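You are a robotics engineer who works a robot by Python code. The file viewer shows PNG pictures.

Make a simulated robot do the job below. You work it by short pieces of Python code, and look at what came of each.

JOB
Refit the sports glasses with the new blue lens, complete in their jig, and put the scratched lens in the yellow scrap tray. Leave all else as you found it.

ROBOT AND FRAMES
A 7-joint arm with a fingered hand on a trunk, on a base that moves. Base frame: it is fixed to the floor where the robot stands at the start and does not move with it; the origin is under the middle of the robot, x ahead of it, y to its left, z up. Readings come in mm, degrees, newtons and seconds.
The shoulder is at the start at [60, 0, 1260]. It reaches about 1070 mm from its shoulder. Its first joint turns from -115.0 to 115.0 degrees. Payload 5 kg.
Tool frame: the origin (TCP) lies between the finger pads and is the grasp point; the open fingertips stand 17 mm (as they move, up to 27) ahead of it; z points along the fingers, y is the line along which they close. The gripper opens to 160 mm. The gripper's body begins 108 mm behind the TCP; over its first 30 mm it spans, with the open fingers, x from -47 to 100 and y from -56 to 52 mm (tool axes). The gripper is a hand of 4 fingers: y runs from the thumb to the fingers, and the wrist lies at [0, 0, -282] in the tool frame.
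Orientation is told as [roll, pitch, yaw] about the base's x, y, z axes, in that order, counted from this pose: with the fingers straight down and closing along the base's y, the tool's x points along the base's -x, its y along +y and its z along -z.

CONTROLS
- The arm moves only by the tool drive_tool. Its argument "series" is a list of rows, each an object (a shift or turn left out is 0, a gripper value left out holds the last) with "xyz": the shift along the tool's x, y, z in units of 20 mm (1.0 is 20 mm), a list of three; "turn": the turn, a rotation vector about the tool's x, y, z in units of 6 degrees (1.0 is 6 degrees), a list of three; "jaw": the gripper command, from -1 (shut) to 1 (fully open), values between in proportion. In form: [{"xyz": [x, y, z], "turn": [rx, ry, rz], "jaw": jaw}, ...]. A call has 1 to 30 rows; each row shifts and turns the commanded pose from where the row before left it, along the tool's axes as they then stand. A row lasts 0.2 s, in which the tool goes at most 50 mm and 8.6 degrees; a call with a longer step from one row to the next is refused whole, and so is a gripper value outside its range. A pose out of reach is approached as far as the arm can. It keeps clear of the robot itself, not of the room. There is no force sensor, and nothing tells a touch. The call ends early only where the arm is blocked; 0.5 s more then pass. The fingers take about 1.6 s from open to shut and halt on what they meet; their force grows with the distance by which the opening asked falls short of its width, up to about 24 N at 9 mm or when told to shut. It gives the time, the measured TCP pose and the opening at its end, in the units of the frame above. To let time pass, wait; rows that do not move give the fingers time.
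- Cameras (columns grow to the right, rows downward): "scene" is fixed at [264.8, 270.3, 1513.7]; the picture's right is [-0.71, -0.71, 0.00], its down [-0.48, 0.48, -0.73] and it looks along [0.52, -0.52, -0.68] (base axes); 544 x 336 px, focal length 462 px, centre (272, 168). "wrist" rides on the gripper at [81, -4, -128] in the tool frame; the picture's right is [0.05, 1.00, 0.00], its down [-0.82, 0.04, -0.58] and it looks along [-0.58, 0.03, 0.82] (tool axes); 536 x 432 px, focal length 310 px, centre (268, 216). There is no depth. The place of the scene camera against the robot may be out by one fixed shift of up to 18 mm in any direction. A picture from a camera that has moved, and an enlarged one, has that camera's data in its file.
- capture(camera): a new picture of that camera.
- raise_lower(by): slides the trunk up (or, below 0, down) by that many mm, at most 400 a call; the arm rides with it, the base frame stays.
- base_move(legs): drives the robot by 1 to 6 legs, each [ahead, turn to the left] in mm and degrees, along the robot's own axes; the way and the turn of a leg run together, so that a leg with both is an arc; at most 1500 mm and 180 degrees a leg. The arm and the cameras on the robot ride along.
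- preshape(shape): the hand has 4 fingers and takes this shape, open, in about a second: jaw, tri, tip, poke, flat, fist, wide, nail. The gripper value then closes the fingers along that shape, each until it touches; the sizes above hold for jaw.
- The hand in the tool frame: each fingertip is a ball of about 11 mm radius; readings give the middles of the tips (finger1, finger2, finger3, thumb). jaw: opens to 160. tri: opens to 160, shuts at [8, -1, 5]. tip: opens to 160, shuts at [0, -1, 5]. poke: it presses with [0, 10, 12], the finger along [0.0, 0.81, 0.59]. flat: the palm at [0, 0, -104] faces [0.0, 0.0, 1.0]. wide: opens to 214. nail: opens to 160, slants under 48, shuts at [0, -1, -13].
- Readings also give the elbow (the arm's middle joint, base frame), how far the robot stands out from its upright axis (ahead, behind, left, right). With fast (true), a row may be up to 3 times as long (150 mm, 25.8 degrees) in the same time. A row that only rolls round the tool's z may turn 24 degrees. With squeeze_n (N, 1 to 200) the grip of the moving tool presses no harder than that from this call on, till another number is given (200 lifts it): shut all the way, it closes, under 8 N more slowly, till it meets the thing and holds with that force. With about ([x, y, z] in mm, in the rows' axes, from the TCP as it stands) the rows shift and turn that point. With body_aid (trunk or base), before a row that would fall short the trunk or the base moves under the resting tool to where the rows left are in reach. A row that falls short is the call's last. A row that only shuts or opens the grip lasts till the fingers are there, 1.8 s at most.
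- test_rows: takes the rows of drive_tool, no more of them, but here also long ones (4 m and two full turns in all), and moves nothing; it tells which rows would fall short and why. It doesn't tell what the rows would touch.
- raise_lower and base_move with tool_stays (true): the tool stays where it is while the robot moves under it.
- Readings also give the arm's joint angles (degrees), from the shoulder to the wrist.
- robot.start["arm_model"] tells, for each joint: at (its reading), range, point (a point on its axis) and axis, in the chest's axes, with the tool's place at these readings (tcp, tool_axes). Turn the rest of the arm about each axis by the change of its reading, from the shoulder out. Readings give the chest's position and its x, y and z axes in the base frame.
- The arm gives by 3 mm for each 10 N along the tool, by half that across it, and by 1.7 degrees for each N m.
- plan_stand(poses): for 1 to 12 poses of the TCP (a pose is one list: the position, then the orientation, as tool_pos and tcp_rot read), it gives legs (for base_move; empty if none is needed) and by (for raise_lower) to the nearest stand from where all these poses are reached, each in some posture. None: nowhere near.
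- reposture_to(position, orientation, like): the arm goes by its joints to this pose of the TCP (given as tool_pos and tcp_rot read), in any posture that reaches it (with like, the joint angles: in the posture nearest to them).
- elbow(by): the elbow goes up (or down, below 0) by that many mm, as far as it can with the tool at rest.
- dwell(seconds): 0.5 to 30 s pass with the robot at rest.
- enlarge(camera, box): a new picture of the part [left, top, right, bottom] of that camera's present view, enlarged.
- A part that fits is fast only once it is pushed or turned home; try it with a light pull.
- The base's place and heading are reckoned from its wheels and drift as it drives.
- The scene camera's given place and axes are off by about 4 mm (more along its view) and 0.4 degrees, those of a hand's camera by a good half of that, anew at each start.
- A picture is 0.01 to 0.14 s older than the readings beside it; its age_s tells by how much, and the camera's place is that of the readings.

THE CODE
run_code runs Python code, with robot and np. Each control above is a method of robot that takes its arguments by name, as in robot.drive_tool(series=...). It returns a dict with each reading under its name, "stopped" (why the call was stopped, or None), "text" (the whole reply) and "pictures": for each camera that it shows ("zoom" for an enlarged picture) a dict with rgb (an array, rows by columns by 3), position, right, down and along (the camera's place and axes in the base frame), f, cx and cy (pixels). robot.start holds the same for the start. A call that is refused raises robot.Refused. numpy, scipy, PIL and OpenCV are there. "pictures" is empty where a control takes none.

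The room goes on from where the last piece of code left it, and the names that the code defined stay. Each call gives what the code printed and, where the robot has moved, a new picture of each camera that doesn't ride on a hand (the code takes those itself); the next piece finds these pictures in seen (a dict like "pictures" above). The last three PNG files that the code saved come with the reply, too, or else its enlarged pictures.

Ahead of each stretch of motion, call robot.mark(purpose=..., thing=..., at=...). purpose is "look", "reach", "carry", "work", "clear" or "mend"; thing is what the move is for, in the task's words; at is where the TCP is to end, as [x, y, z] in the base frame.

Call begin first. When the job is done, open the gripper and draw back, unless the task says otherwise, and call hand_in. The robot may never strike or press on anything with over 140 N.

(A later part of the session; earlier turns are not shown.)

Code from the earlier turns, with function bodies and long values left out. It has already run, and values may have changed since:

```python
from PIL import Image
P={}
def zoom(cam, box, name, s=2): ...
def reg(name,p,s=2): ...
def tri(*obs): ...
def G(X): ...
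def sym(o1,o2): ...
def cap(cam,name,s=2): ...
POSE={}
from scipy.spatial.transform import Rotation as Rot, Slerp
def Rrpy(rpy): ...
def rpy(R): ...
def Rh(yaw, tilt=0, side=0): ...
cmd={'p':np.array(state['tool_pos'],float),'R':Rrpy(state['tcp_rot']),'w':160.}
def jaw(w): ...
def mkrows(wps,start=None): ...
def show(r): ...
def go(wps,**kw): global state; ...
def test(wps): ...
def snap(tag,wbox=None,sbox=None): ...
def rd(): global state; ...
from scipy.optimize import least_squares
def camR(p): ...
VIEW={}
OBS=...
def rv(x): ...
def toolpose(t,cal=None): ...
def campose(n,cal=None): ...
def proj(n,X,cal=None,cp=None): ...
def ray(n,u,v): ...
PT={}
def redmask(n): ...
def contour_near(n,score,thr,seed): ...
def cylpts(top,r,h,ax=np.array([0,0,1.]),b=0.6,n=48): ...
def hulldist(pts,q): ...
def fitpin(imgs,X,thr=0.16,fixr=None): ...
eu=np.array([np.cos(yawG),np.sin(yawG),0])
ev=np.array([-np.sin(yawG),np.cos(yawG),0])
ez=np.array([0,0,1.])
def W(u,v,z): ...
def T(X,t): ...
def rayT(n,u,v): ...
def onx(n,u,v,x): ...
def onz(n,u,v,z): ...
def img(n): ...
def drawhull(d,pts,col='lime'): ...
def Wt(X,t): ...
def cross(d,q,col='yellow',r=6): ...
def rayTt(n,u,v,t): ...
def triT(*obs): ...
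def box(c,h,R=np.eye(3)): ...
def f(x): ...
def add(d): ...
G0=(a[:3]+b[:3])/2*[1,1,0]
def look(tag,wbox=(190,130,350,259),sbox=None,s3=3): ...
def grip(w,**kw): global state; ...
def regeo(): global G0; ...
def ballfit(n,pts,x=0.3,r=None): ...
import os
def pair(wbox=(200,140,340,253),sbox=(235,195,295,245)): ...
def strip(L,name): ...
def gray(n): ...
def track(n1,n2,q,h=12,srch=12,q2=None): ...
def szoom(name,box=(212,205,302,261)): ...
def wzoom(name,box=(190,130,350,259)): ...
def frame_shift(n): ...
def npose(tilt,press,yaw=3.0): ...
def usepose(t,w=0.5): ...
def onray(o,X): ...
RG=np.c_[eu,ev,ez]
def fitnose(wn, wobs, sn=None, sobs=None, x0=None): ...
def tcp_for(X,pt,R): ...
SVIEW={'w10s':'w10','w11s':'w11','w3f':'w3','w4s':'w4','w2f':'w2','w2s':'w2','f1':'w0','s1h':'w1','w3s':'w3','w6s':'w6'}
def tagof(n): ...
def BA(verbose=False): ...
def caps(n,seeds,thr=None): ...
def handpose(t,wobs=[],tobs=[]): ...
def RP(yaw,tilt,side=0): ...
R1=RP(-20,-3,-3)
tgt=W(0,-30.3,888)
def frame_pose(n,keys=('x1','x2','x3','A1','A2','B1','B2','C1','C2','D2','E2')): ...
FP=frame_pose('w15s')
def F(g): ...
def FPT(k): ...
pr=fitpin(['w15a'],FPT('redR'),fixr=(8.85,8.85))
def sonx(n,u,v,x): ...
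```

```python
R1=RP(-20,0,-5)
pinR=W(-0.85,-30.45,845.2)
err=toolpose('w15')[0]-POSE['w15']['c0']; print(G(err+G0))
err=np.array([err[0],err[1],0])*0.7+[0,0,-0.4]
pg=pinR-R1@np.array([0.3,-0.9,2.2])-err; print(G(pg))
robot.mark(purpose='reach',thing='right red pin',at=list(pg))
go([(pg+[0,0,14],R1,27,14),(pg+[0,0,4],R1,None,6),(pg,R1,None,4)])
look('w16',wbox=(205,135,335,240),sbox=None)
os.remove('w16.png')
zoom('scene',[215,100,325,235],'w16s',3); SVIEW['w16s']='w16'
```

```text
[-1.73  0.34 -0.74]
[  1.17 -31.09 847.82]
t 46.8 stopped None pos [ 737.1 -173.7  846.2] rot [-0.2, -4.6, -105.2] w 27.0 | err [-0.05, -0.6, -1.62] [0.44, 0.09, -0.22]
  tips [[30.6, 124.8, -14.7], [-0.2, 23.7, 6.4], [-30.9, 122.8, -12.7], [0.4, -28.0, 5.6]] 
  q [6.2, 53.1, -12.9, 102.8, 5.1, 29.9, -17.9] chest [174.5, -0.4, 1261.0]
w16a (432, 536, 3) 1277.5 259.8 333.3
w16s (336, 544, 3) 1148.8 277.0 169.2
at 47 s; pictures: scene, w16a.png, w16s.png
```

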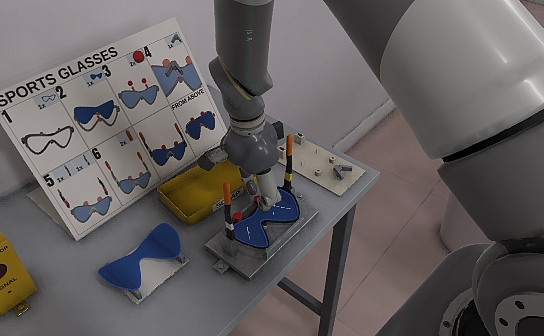

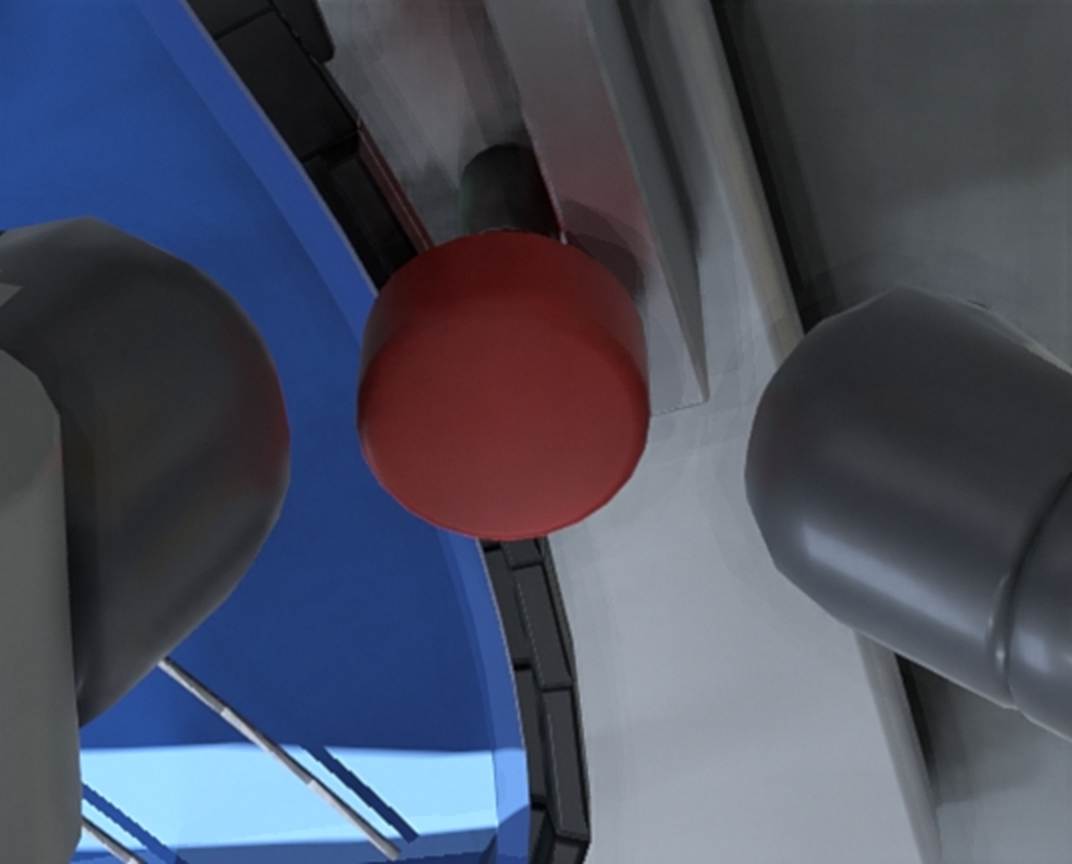

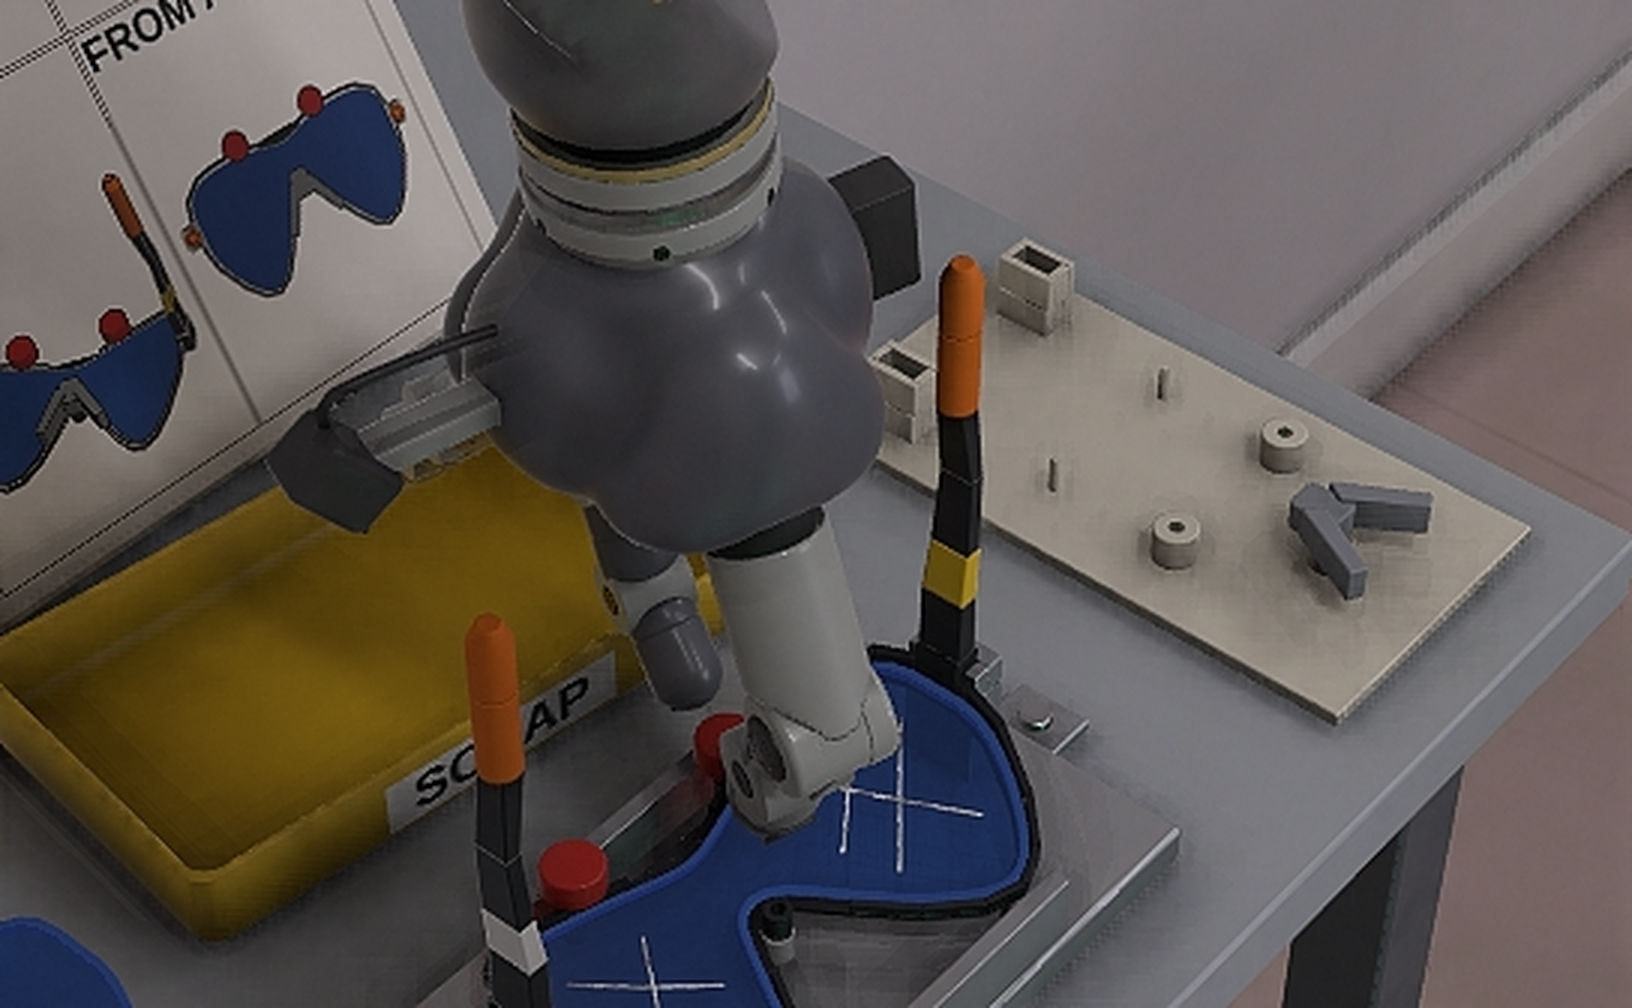

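```python
cap_=P['w16']; Image.fromarray(cap_['rgb']).resize((1072,864),Image.LANCZOS).save('w16.png')
def hp_auto(t,keys,extra=[],ref=None):
    pass
usepose('w16')
for r_ in (8.8,):
    pr=fitpin(['w16a'],FPT('redR'),fixr=(r_,8.85)); print(G(pr[:3]),'tool',T(pr[:3],'w16'))
print(proj('w16',np.array([FPT(k) for k in ('x3','D2','E2','B2')])))
```

```text
[ 736.53 -172.58  843.77    9.      9.  ] 4.795723186988064
[  0.6  -30.52 843.77] tool [ 0.91 -0.78  3.18]
[[230.28 116.56]
 [334.34 151.06]
 [233.07 195.66]
 [502.92 482.26]]
at 47 s; pictures: w16.png
```

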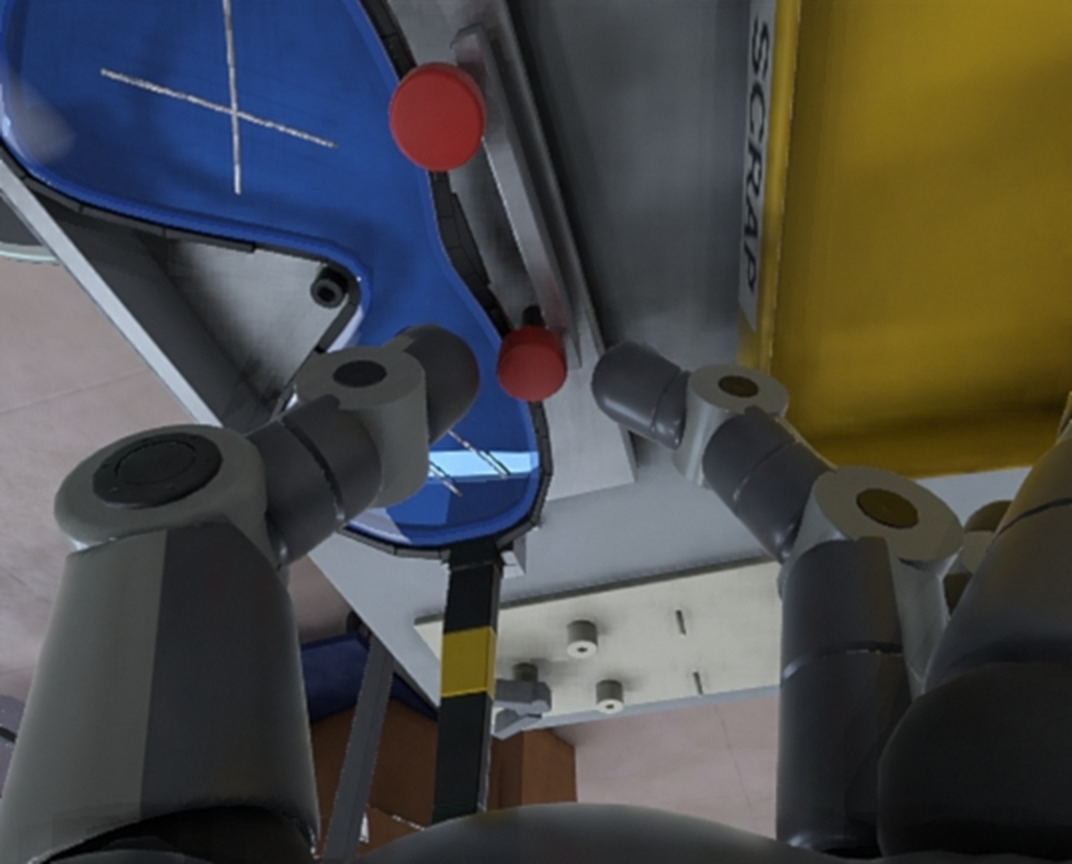

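```python
handpose('w16',[(FPT('B2'),'w16a',398,855),(FPT('x3'),'w16',234,113),(FPT('D2'),'w16',337,147),(FPT('E2'),'w16',238,192),(FPT('D1'),'w16',102,71),('sockL','w16',582,649),('sockR','w16',609,704),(FPT('redR'),'w16a',503,416)])
print('pin top in tool',T(FPT('redR'),'w16'))
```

```text
w16 hand [ -0.27 -31.96 848.24] cmd [  1.17 -31.09 847.82] drot [-0.03 -0.23 -0.07] res [ 3.  -3.3  2.1 -2.5  2.7 -2.   0.3 -1.9 -1.4 -0.9  1.3 -0.3  1.8  1.8 -4.3  5.3]
pin top in tool [ 1.52 -1.11  2.85]
at 47 s; pictures: none, as the robot has not moved
```

```python
robot.mark(purpose='work',thing='right red pin',at=list(cmd['p']))
pg=cmd['p']+0.9*cmd['R'][:,0]*[1,1,0]-1.2*ez
go([(pg,None,None,2)])
r=robot.drive_tool(series=[{'jaw':jaw(7)},{},{},{},{}],squeeze_n=200); cmd['w']=7; state=r; show(r)
ct=np.array([0.3,-21,14.2]); Ct=pg+R1@ct
def ppose(tilt,press,yaw=-20,side=-5):
    R=RP(yaw,tilt,side); return Ct-R@ct-press*ez,R
PB=(210,140,330,237); SB=(232,180,292,225)
L=[pair(PB,SB)]; wzoom('p0',PB); szoom('s0')
go([ppose(0,2.5)+(None,2),ppose(2.5,2.5)+(None,1)]); L.append(pair(PB,SB)); wzoom('p1',PB); szoom('s1')
print(frame_shift('s0'),frame_shift('s1'))
strip(L,'pull.png')
```

```text
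t 47.3 stopped None pos [ 736.3 -172.3  846.5] rot [-0.3, -4.7, -105.2] w 28.8 | err [-1.08, -0.07, -0.12] [0.37, 0.21, -0.23]
  tips [[29.9, 123.7, -15.5], [-0.2, 23.7, 6.4], [-30.9, 122.8, -12.7], [-0.2, -26.0, 4.3]] 
  q [6.0, 53.2, -12.9, 102.7, 5.2, 29.8, -17.7] chest [174.3, -0.2, 1261.0]
t 49.1 stopped None pos [ 737.9 -172.5  846.3] rot [-0.2, -4.6, -105.1] w 18.0 | err [0.52, -0.27, -0.32] [0.44, 0.09, -0.12]
  tips [[29.6, 97.8, 2.7], [-0.8, 13.5, 4.0], [-30.0, 97.6, 2.5], [-0.1, -19.2, 2.2]] 
  q [6.1, 53.2, -12.8, 102.7, 5.2, 29.7, -17.8] chest [173.7, -0.7, 1261.8]
t 50.2 stopped None pos [ 737.4 -172.2  846.6] rot [2.1, -5.0, -105.0] w 18.0 | err [0.62, -0.21, 1.58] [0.1, 0.38, -0.03]
  tips [[29.8, 95.0, 4.4], [-0.8, 13.5, 4.0], [-30.2, 93.7, 4.5], [0.7, -18.4, 1.5]] 
  q [6.1, 52.3, -12.4, 105.0, 6.6, 25.3, -17.0] chest [173.4, -0.6, 1261.8]
{'x3': (array([ 1.25, -1.5 ]), 0.97), 'band': (array([ 2.  , -0.25]), 0.99)} {'x3': (array([ 1.25, -1.5 ]), 0.97), 'band': (array([ 2.  , -0.25]), 0.99)}
at 50 s; pictures: scene, pull.png
```

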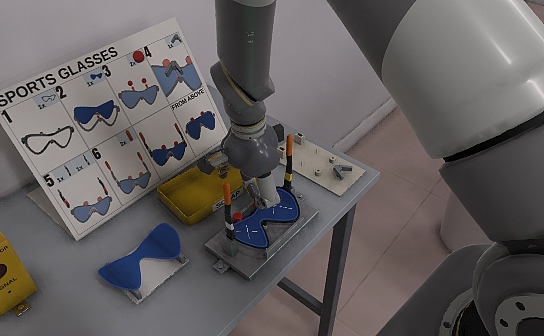

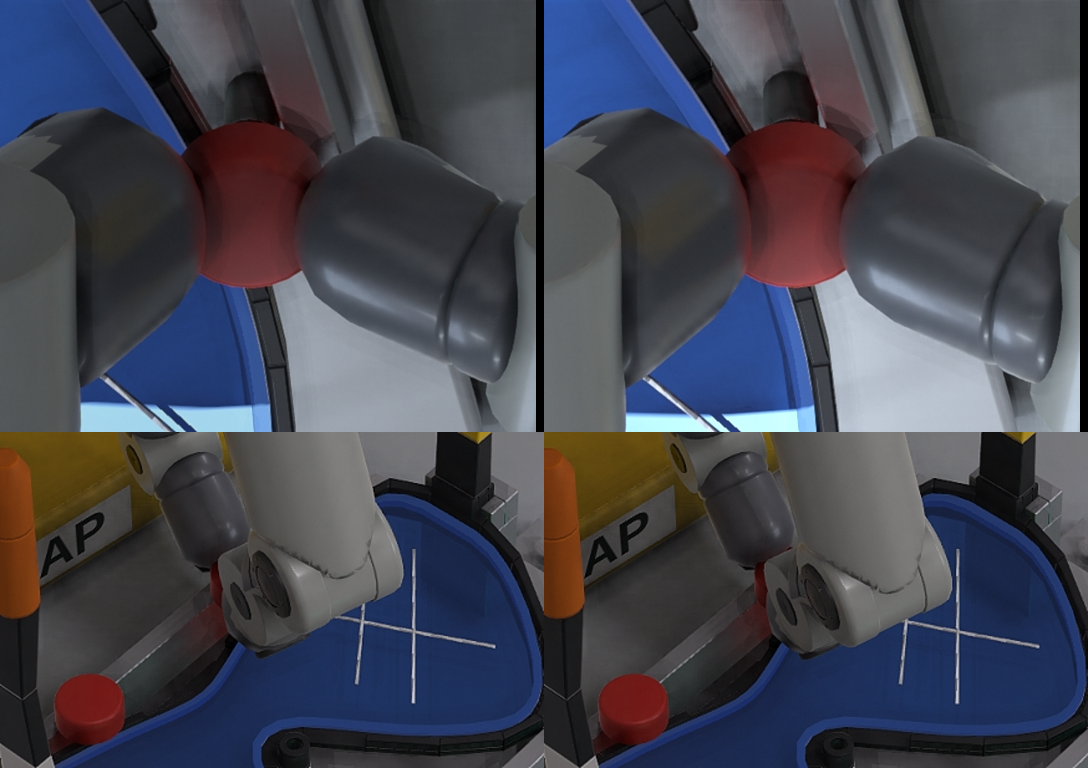

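```python
go([ppose(5,2.5)+(None,1),ppose(5,2.5)+(None,1)]); L.append(pair(PB,SB)); wzoom('p2',PB); szoom('s2')
print(frame_shift('s2'))
def pinedge(n):
    sc=redmask(n); col=sc[:,245:260].mean(1); i=np.where(col>0.16)[0]; return i.min(),i.max()
for n in ('p0','p1','p2'): print(n,pinedge(n),track('p0',n,(300,80),h=20),track('p0',n,(540,680),h=14))
strip(L,'pull.png')
```

```text
t 51.3 stopped None pos [ 736.3 -171.1  848.4] rot [4.7, -5.0, -105.2] w 18.6 | err [0.15, 0.64, 2.51] [0.08, 0.29, -0.23]
  tips [[29.7, 106.5, -1.0], [0.1, 15.8, 4.6], [-29.3, 105.4, -1.3], [-0.6, -19.3, 2.8]] 
  q [6.4, 51.2, -11.8, 107.7, 8.1, 20.4, -16.1] chest [173.5, -0.8, 1261.8]
{'x3': (array([ 2., -1.]), 0.97), 'band': (array([ 2.  , -0.25]), 0.99)}
p0 (np.int64(120), np.int64(287)) (array([0., 0.]), 1.0) (array([0., 0.]), 1.0)
p1 (np.int64(120), np.int64(287)) (array([-3.,  1.]), 1.0) (array([-0.5,  0. ]), 0.95)
p2 (np.int64(121), np.int64(286)) (array([-2.  , -2.75]), 0.99) (array([ 1.25, -9.5 ]), 0.77)
at 51 s; pictures: scene, pull.png
```

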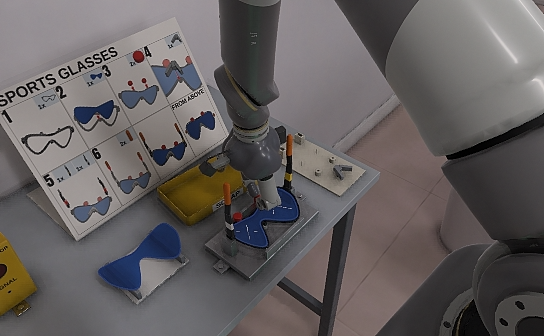

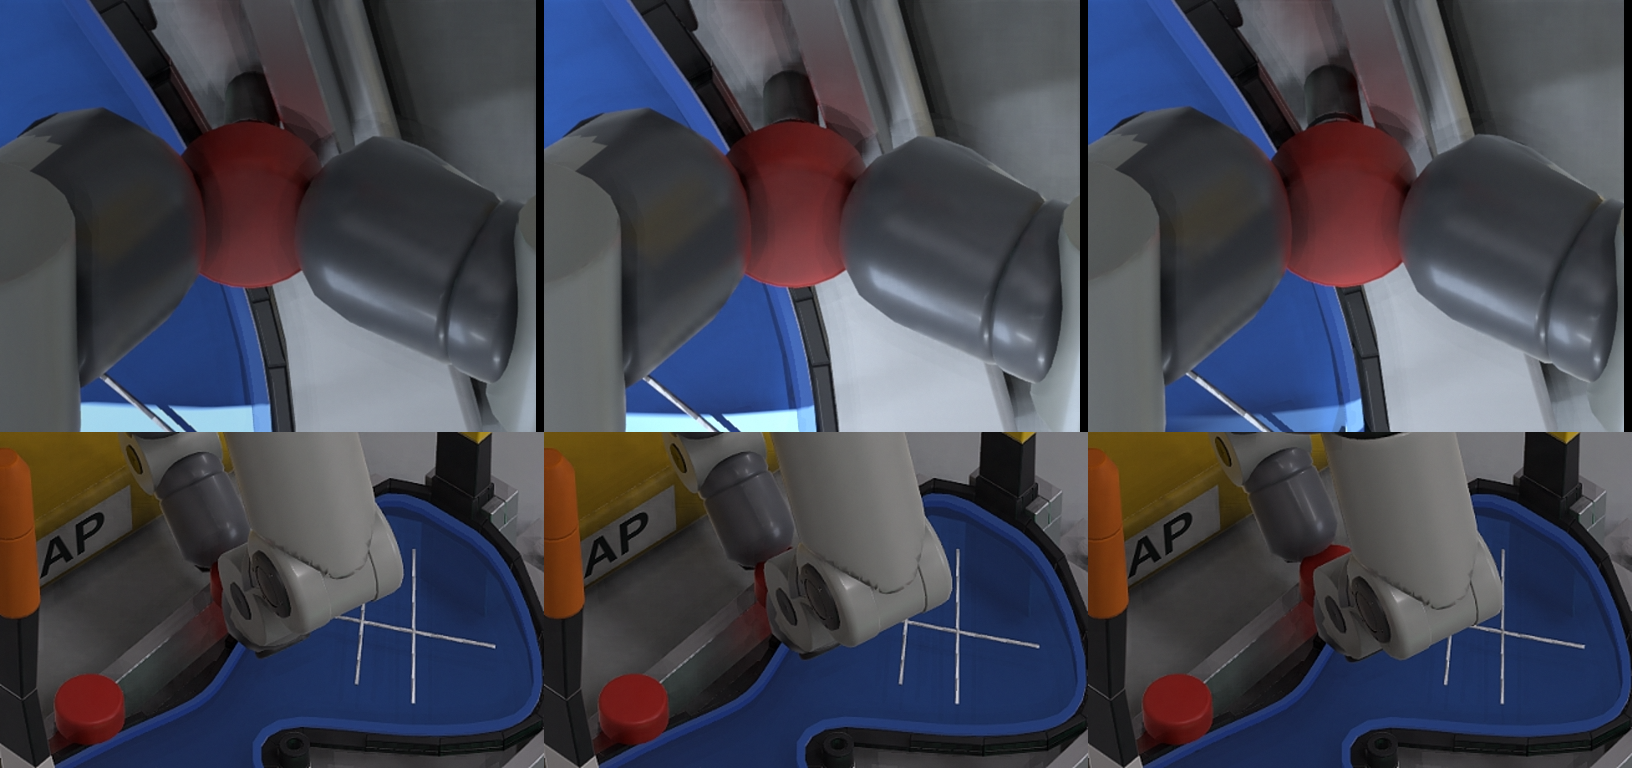

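```python
go([ppose(4,-1)+(None,2),ppose(4,-4)+(None,1.5)]); L=[L[-1],pair(PB,SB)]; wzoom('p3',PB); szoom('s3')
print(frame_shift('s3'),frame_pose('s3'))
for n in ('p3',): print(n,pinedge(n),track('p0',n,(300,80),h=20,srch=25))
strip(L,'pull.png')
```

```text
t 52.6 stopped None pos [ 735.4 -172.3  849.5] rot [4.2, -5.0, -105.1] w 16.2 | err [-1.01, -0.46, -2.54] [-0.05, -0.19, -0.08]
  tips [[29.4, 112.0, -4.9], [0.0, 13.7, 5.2], [-29.5, 111.8, -5.2], [0.1, -19.7, 2.9]] 
  q [6.7, 50.9, -11.7, 107.5, 7.7, 21.4, -16.5] chest [173.8, -0.9, 1261.8]
frame [-0.53 -0.89  0.12] 7 0.11439690798974311
{'x3': (array([ 3.5 , -0.75]), 0.97), 'band': (array([2., 0.]), 0.99)} [-0.53 -0.89  0.12]
p3 (np.int64(98), np.int64(277)) (array([ -2.5 , -19.75]), 0.99)
at 53 s; pictures: scene, pull.png
```

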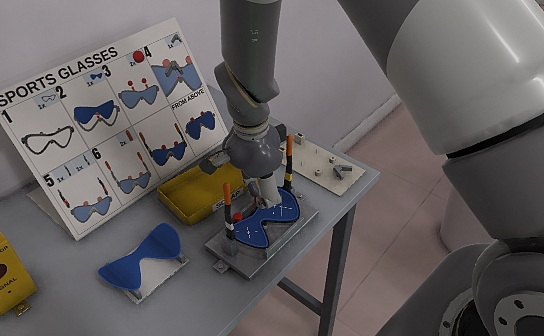

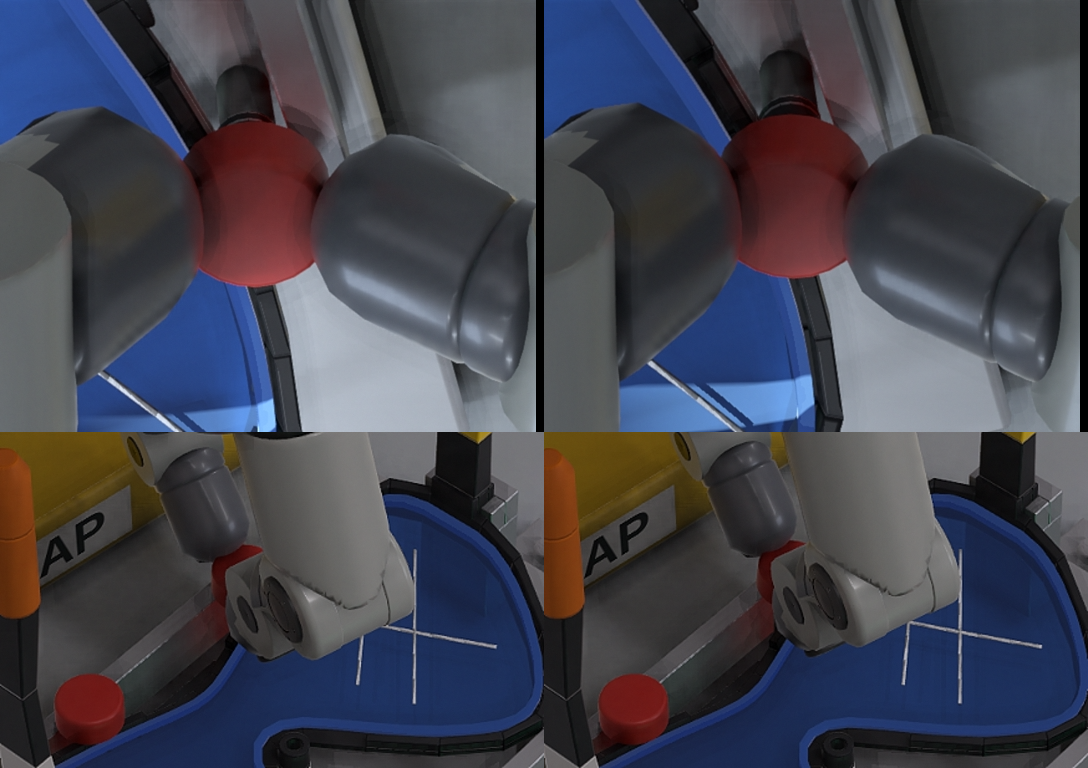

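```python
rd()
look('w17',wbox=(225,145,315,218),sbox=[235,178,285,212]); SVIEW['w17s']='w17'; os.remove('w17.png')
```

```text
t 53.1 stopped None pos [ 735.4 -172.3  849.6] rot [4.4, -4.7, -105.0] w 15.3 | err [-1.01, -0.46, -2.44] [0.19, -0.46, 0.03]
  tips [[30.3, 110.2, -4.8], [0.0, 13.7, 5.2], [-30.1, 110.3, -4.4], [-0.3, -18.8, 3.3]] 
  q [6.7, 50.8, -11.7, 107.5, 7.7, 21.4, -16.5] chest [173.7, -0.9, 1261.8]
w17a (432, 536, 3) 1837.5 256.2 420.2
w17s (336, 544, 3) 4561.5 390.6 -98.8
at 53 s; pictures: scene, w17a.png, w17s.png
```

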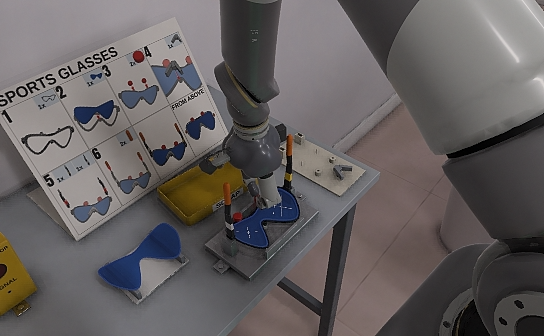

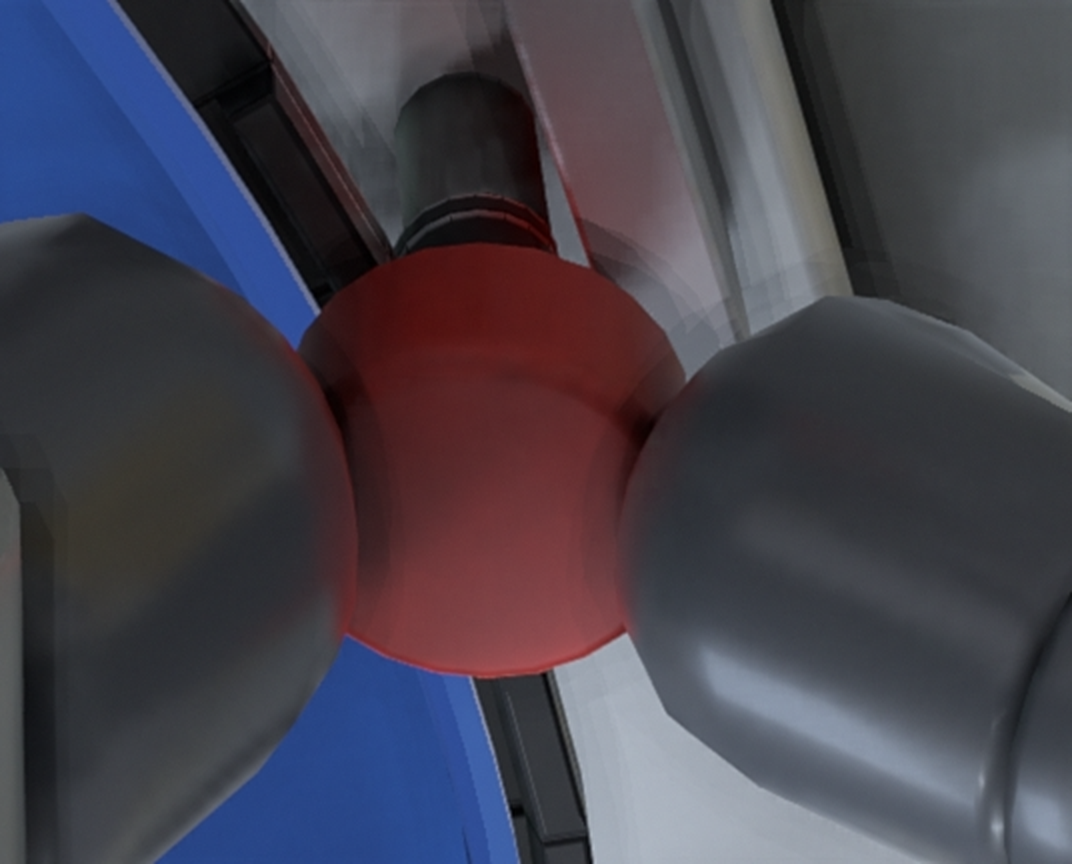

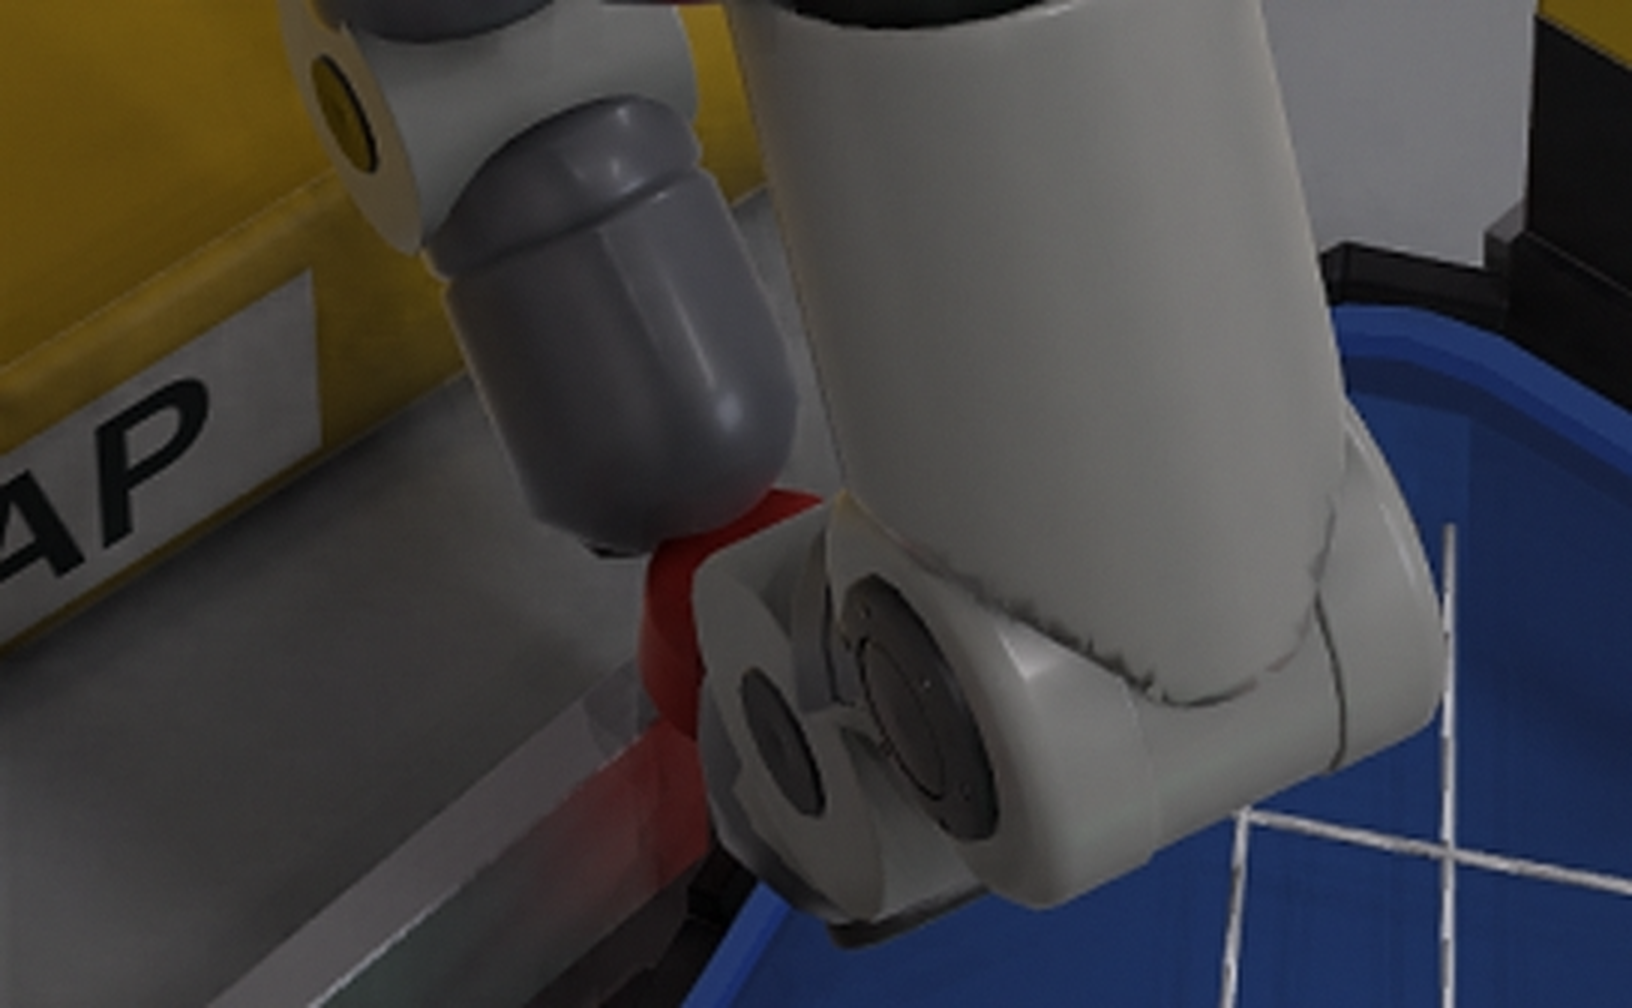

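```python
usepose('w17')
def autosil(n,seed,thr=0.16):
    """red silhouette points, tagged by neighbour colour outside"""
    return contour_near(n,redmask(n),thr,seed)
def fitpin2(sil,X0,r=8.8,h=8.85,tilt=True,st=1.5,off=None):
    def f(x):
        ax=RG@rv([x[3],x[4],0])@ez; res=[]
        for n,q in sil.items():
            q=np.array(q,float)
            res.append(hulldist(proj(n,cylpts(x[:3],r,h,ax)),q+(x[5:7] if n not in VIEW else 0))/1.5)
        res.append(x[3:5]/(st if tilt else 0.01)); res.append(x[5:7]/(off or 0.01))
        return np.concatenate(res)
    s=least_squares(f,np.r_[X0,0,0,0,0],loss='soft_l1')
    C=np.linalg.pinv(s.jac.T@s.jac)
    print('top',G(s.x[:3]),'rot',s.x[3:5],'off',s.x[5:],'rms',np.sqrt(np.mean(s.fun**2))*1.5,'sd',np.sqrt(np.diag(C))[:5]); return s.x
c=caps('w17s',[(781,741,45)]); print(c)
x=fitpin2({'w17a':[(348,634),(400,664),(485,678),(560,668),(625,632),(300,345),(335,296),(390,259),(470,243),(540,252),(600,275),(650,318),(685,375)],
 'w17s':[(652,560),(640,620),(640,665),(665,715),(690,738),(775,490),(820,498)]},FPT('redR')+[0,0,2],st=3,off=6)
print('tool',T(x[:3],'w17'))
th,_=ballfit('w17a',[(357,560),(350,480),(325,395),(290,335),(230,285),(160,250),(85,213),(335,655)],r=12.7); f2,_=ballfit('w17a',[(620,550),(630,480),(665,410),(715,355),(770,325),(835,296),(640,660)],r=10.3)
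print(th,f2,G(Wt([0.3,th[0],th[1]],'w17')),G(Wt([0.3,f2[0],f2[1]],'w17')))
```

```text
[(783.0, 743.6)]
top [ -1.23 -30.08 848.13] rot [-0.05 -7.86] off [-12.38   1.22] rms 1.5949643142723975 sd [0.13 0.24 0.41 1.02 1.43]
tool [-0.31 -1.34  2.63]
[-18.95  -0.18  10.5 ] [15.02  1.18 10.5 ] [-17.68 -23.31 849.59] [ 14.28 -34.84 850.72]
at 53 s; pictures: none, as the robot has not moved
```

```python
gp=np.array([0.3,-1.0,3.0]); X=cmd['p']+cmd['R']@gp
R2=RP(-20,0.5,-5)
robot.mark(purpose='work',thing='right red pin',at=list(X-R2@gp+8*ez))
go([(X-R2@gp+1.0*ez,R2,None,0.5),(X-R2@gp+4*ez,R2,None,1.5)],squeeze_n=10)
L=[L[-1],pair(PB,SB)]; wzoom('p4',PB); szoom('s4'); print(frame_shift('s4'))
strip(L,'pull.png')
```

```text
t 54.3 stopped None pos [ 737.1 -172.6  855.1] rot [0.8, -5.2, -105.4] w 9.2 | err [0.52, -0.7, -0.89] [-0.27, -0.24, -0.37]
  tips [[30.0, 101.9, 0.0], [0.9, 8.8, 3.8], [-30.6, 103.0, -0.3], [-0.9, -13.1, 1.9]] 
  q [5.5, 51.7, -13.3, 104.2, 5.3, 28.6, -17.1] chest [173.9, -0.9, 1261.8]
{'x3': (array([ 3.25, -0.5 ]), 0.97), 'band': (array([ 1.75, -0.25]), 0.99)}
at 54 s; pictures: scene, pull.png
```

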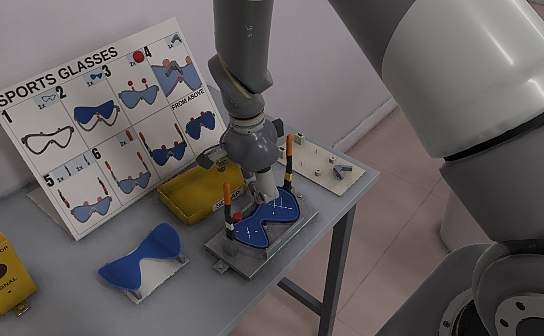

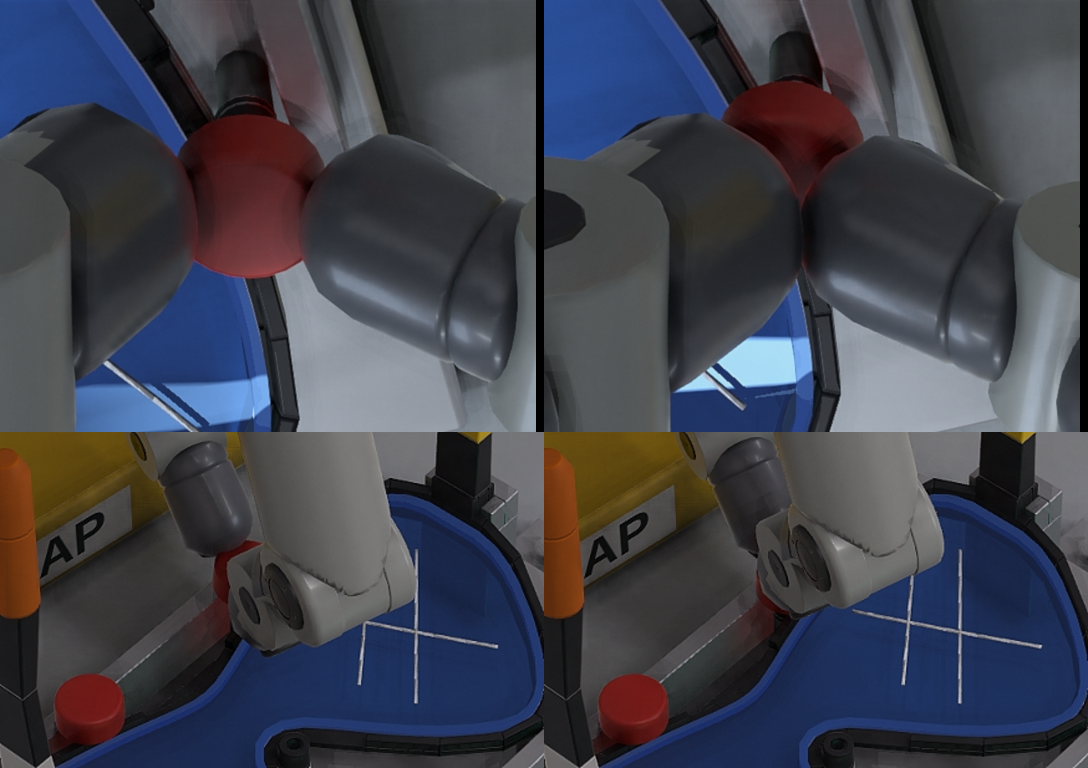

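```python
robot.mark(purpose='mend',thing='right red pin',at=list(cmd['p']))
def lz(v): return 830.87+0.00385*v*v
def onlens(n,u,v,dz=0):
    z=835
    for i in range(8): g=G(onz(n,u,v,z)); z=lz(g[1])+dz
    return g
print('lens edge',[onlens('w15a',*q) for q in [(305,10),(343,70),(412,180),(465,285),(545,495),(578,630),(587,745),(575,850)]])
print('rim outer',[onlens('w15a',*q) for q in [(465,155),(510,245),(603,500),(608,535),(626,640),(638,778)]])
print('rim outer (other view)',[onlens('w2b',*q) for q in [(748,305),(760,495),(758,575),(748,652)]])
print('rim outer tri',G(tri(('w15a',638,778),('w2b',748,652),('w3c',1017,645),('j3',877,92))[0]))
print('ledge outer',[onlens('w15a',*q,dz=-2.6) for q in [(398,42),(458,150)]])
print('wall end',G(onz('w16a',708,400,834.5)),G(onz('w15a',745,395,834.5)))
```

```text
lens edge [array([-12.58,  -3.12, 830.91]), array([-11.37,  -7.94, 831.11]), array([ -9.03, -16.93, 831.97]), array([ -7.52, -25.4 , 833.35]), array([ -6.03, -42.02, 837.67]), array([ -6.26, -52.37, 841.43]), array([ -7.86, -60.79, 845.1 ]), array([-10.89, -68.08, 848.74])]
rim outer [array([ -4.64, -16.23, 831.88]), array([ -3.34, -23.43, 832.98]), array([ -1.69, -43.42, 838.13]), array([ -2.02, -46.03, 839.03]), array([ -2.71, -53.9 , 842.05]), array([ -4.46, -63.95, 846.62])]
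rim outer (other view) [array([ -5.04, -16.41, 831.91]), array([ -2.32, -42.12, 837.7 ]), array([ -2.52, -52.84, 841.62]), array([ -4.11, -62.97, 846.14])]
rim outer tri [ -4.38 -63.17 846.8 ]
ledge outer [array([ -7.37,  -7.94, 828.51]), array([ -5.52, -16.64, 829.34])]
wall end [ 10.34 -39.91 834.5 ] [ 10.74 -39.48 834.5 ]
at 54 s; pictures: none, as the robot has not moved
```

```python
szoom('s5',(215,185,305,241)); FP=frame_pose('s5')
vv=np.array([0,3.1,7.9,16.5,25,41.6,52,60.4,67.7]); ue=np.array([-12.9,-12.5,-11.3,-9.0,-7.5,-6.0,-6.2,-7.8,-10.8])+0.9
def obst():
    pts=[]
    for v in np.arange(-68,68.1,0.5):
        e=np.interp(abs(v),vv,ue)
        for u in np.arange(-36,e,0.5): pts.append((u,v,lz(v)))
        for u in np.arange(e,e+4.4,0.4): pts.append((u,v,lz(v)+(0.3 if abs(v)>16.3 else -2.6)))
    pts=np.array(pts)@rv([0,0,FP[2]]).T+[FP[0],FP[1],0]
    wall=np.array([(u,v,834.5) for u in np.arange(5.5,10.7,0.5) for v in np.arange(-39.8,40.3,0.5)])
    return np.concatenate([pts,wall])
OB=obst()
def minz(u,v,r):
    d2=(OB[:,0]-u)**2+(OB[:,1]-v)**2; m=d2<r*r
    return (OB[m,2]+np.sqrt(r*r-d2[m])).max() if m.any() else 0
for sgn in (-1,1):
    pc=G(F([0,30*sgn,0]))[:2]; print(pc)
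    for th in (0,10,20,30,45,52,58,62,66):
        d=np.array([np.cos(np.radians(th)),sgn*np.sin(np.radians(th))])
        print(th,'thumb front %.1f f2 back %.1f | f2 front %.1f thumb back %.1f'%(minz(*(pc-20.6*d),13),minz(*(pc+18.6*d),11),minz(*(pc-18.6*d),11),minz(*(pc+20.6*d),13)))
```

```text
frame [-0.52 -0.86  0.15] 9 0.27810379172773025
[ -0.44 -30.86]
0 thumb front 847.7 f2 back 842.4 | f2 front 845.6 thumb back 843.2
10 thumb front 846.8 f2 back 842.7 | f2 front 844.9 thumb back 843.5
20 thumb front 846.1 f2 back 843.3 | f2 front 844.2 thumb back 844.4
30 thumb front 845.5 f2 back 844.2 | f2 front 843.7 thumb back 845.4
45 thumb front 844.9 f2 back 844.4 | f2 front 843.1 thumb back 845.6
52 thumb front 844.7 f2 back 843.9 | f2 front 842.9 thumb back 845.1
58 thumb front 844.5 f2 back 843.1 | f2 front 842.8 thumb back 844.9
62 thumb front 844.5 f2 back 844.6 | f2 front 842.8 thumb back 847.7
66 thumb front 844.3 f2 back 846.8 | f2 front 842.6 thumb back 849.7
[-0.6  29.14]
0 thumb front 847.7 f2 back 842.5 | f2 front 845.7 thumb back 843.4
10 thumb front 846.9 f2 back 842.8 | f2 front 844.9 thumb back 843.7
20 thumb front 846.1 f2 back 843.5 | f2 front 844.2 thumb back 844.5
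30 thumb front 845.5 f2 back 844.3 | f2 front 843.7 thumb back 845.6
45 thumb front 844.9 f2 back 845.1 | f2 front 843.1 thumb back 846.5
52 thumb front 844.7 f2 back 844.9 | f2 front 842.9 thumb back 846.3
58 thumb front 844.5 f2 back 844.4 | f2 front 842.8 thumb back 845.8
62 thumb front 844.5 f2 back 844.3 | f2 front 842.8 thumb back 847.5
66 thumb front 844.4 f2 back 846.6 | f2 front 842.7 thumb back 849.6
at 54 s; pictures: 232_zoom.png
```

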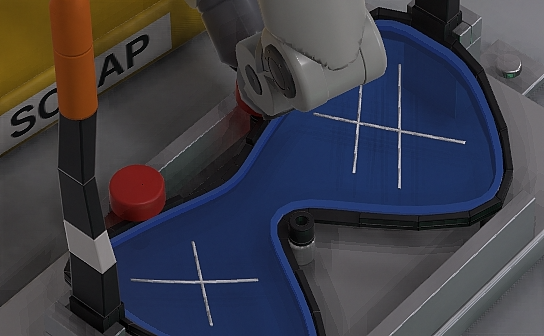

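```python
R1=RP(-56,1,-5)
pinR=F([0.06,-30.0,845.27])
gp=np.array([0.3,-0.9,0.9])
pg=pinR-R1@gp+0.9*eu+0.4*ev; print(G(pg))
robot.mark(purpose='mend',thing='right red pin',at=list(pg))
grip(25,squeeze_n=10)
go([(pg+[0,0,8],R1,None,10),(pg+[0,0,0.5],R1,None,3.8)])
look('w18',wbox=(205,135,335,240),sbox=[215,180,305,236]); SVIEW['w18s']='w18'
```

```text
[  0.84 -31.32 846.21]
t 55.2 stopped None pos [ 735.3 -171.9  856. ] rot [0.6, -5.1, -105.3] w 24.9 | err [-1.28, -0.0, 0.01] [-0.12, -0.07, -0.29]
  tips [[29.1, 123.7, -13.6], [-1.0, 22.4, 5.6], [-30.6, 124.4, -13.9], [-0.3, -25.5, 4.1]] 
  q [5.5, 51.6, -13.3, 104.3, 5.3, 28.7, -17.1] chest [173.6, -0.9, 1261.8]
t 57.1 stopped None pos [ 736.4 -173.4  846.1] rot [0.9, -5.1, -141.0] w 25.4 | err [-0.43, -0.05, -0.61] [0.01, 0.14, -0.01]
  tips [[29.6, 121.5, -13.0], [-1.0, 22.4, 5.6], [-30.6, 124.4, -13.9], [-0.3, -25.5, 4.1]] 
  q [-0.1, 55.5, -21.0, 101.0, 16.4, 35.2, 7.0] chest [173.6, -0.9, 1261.8]
w18a (432, 536, 3) 1277.5 259.8 333.3
w18s (336, 544, 3) 2769.5 344.0 -72.0
at 57 s; pictures: scene, w18.png, w18a.png, w18s.png
```

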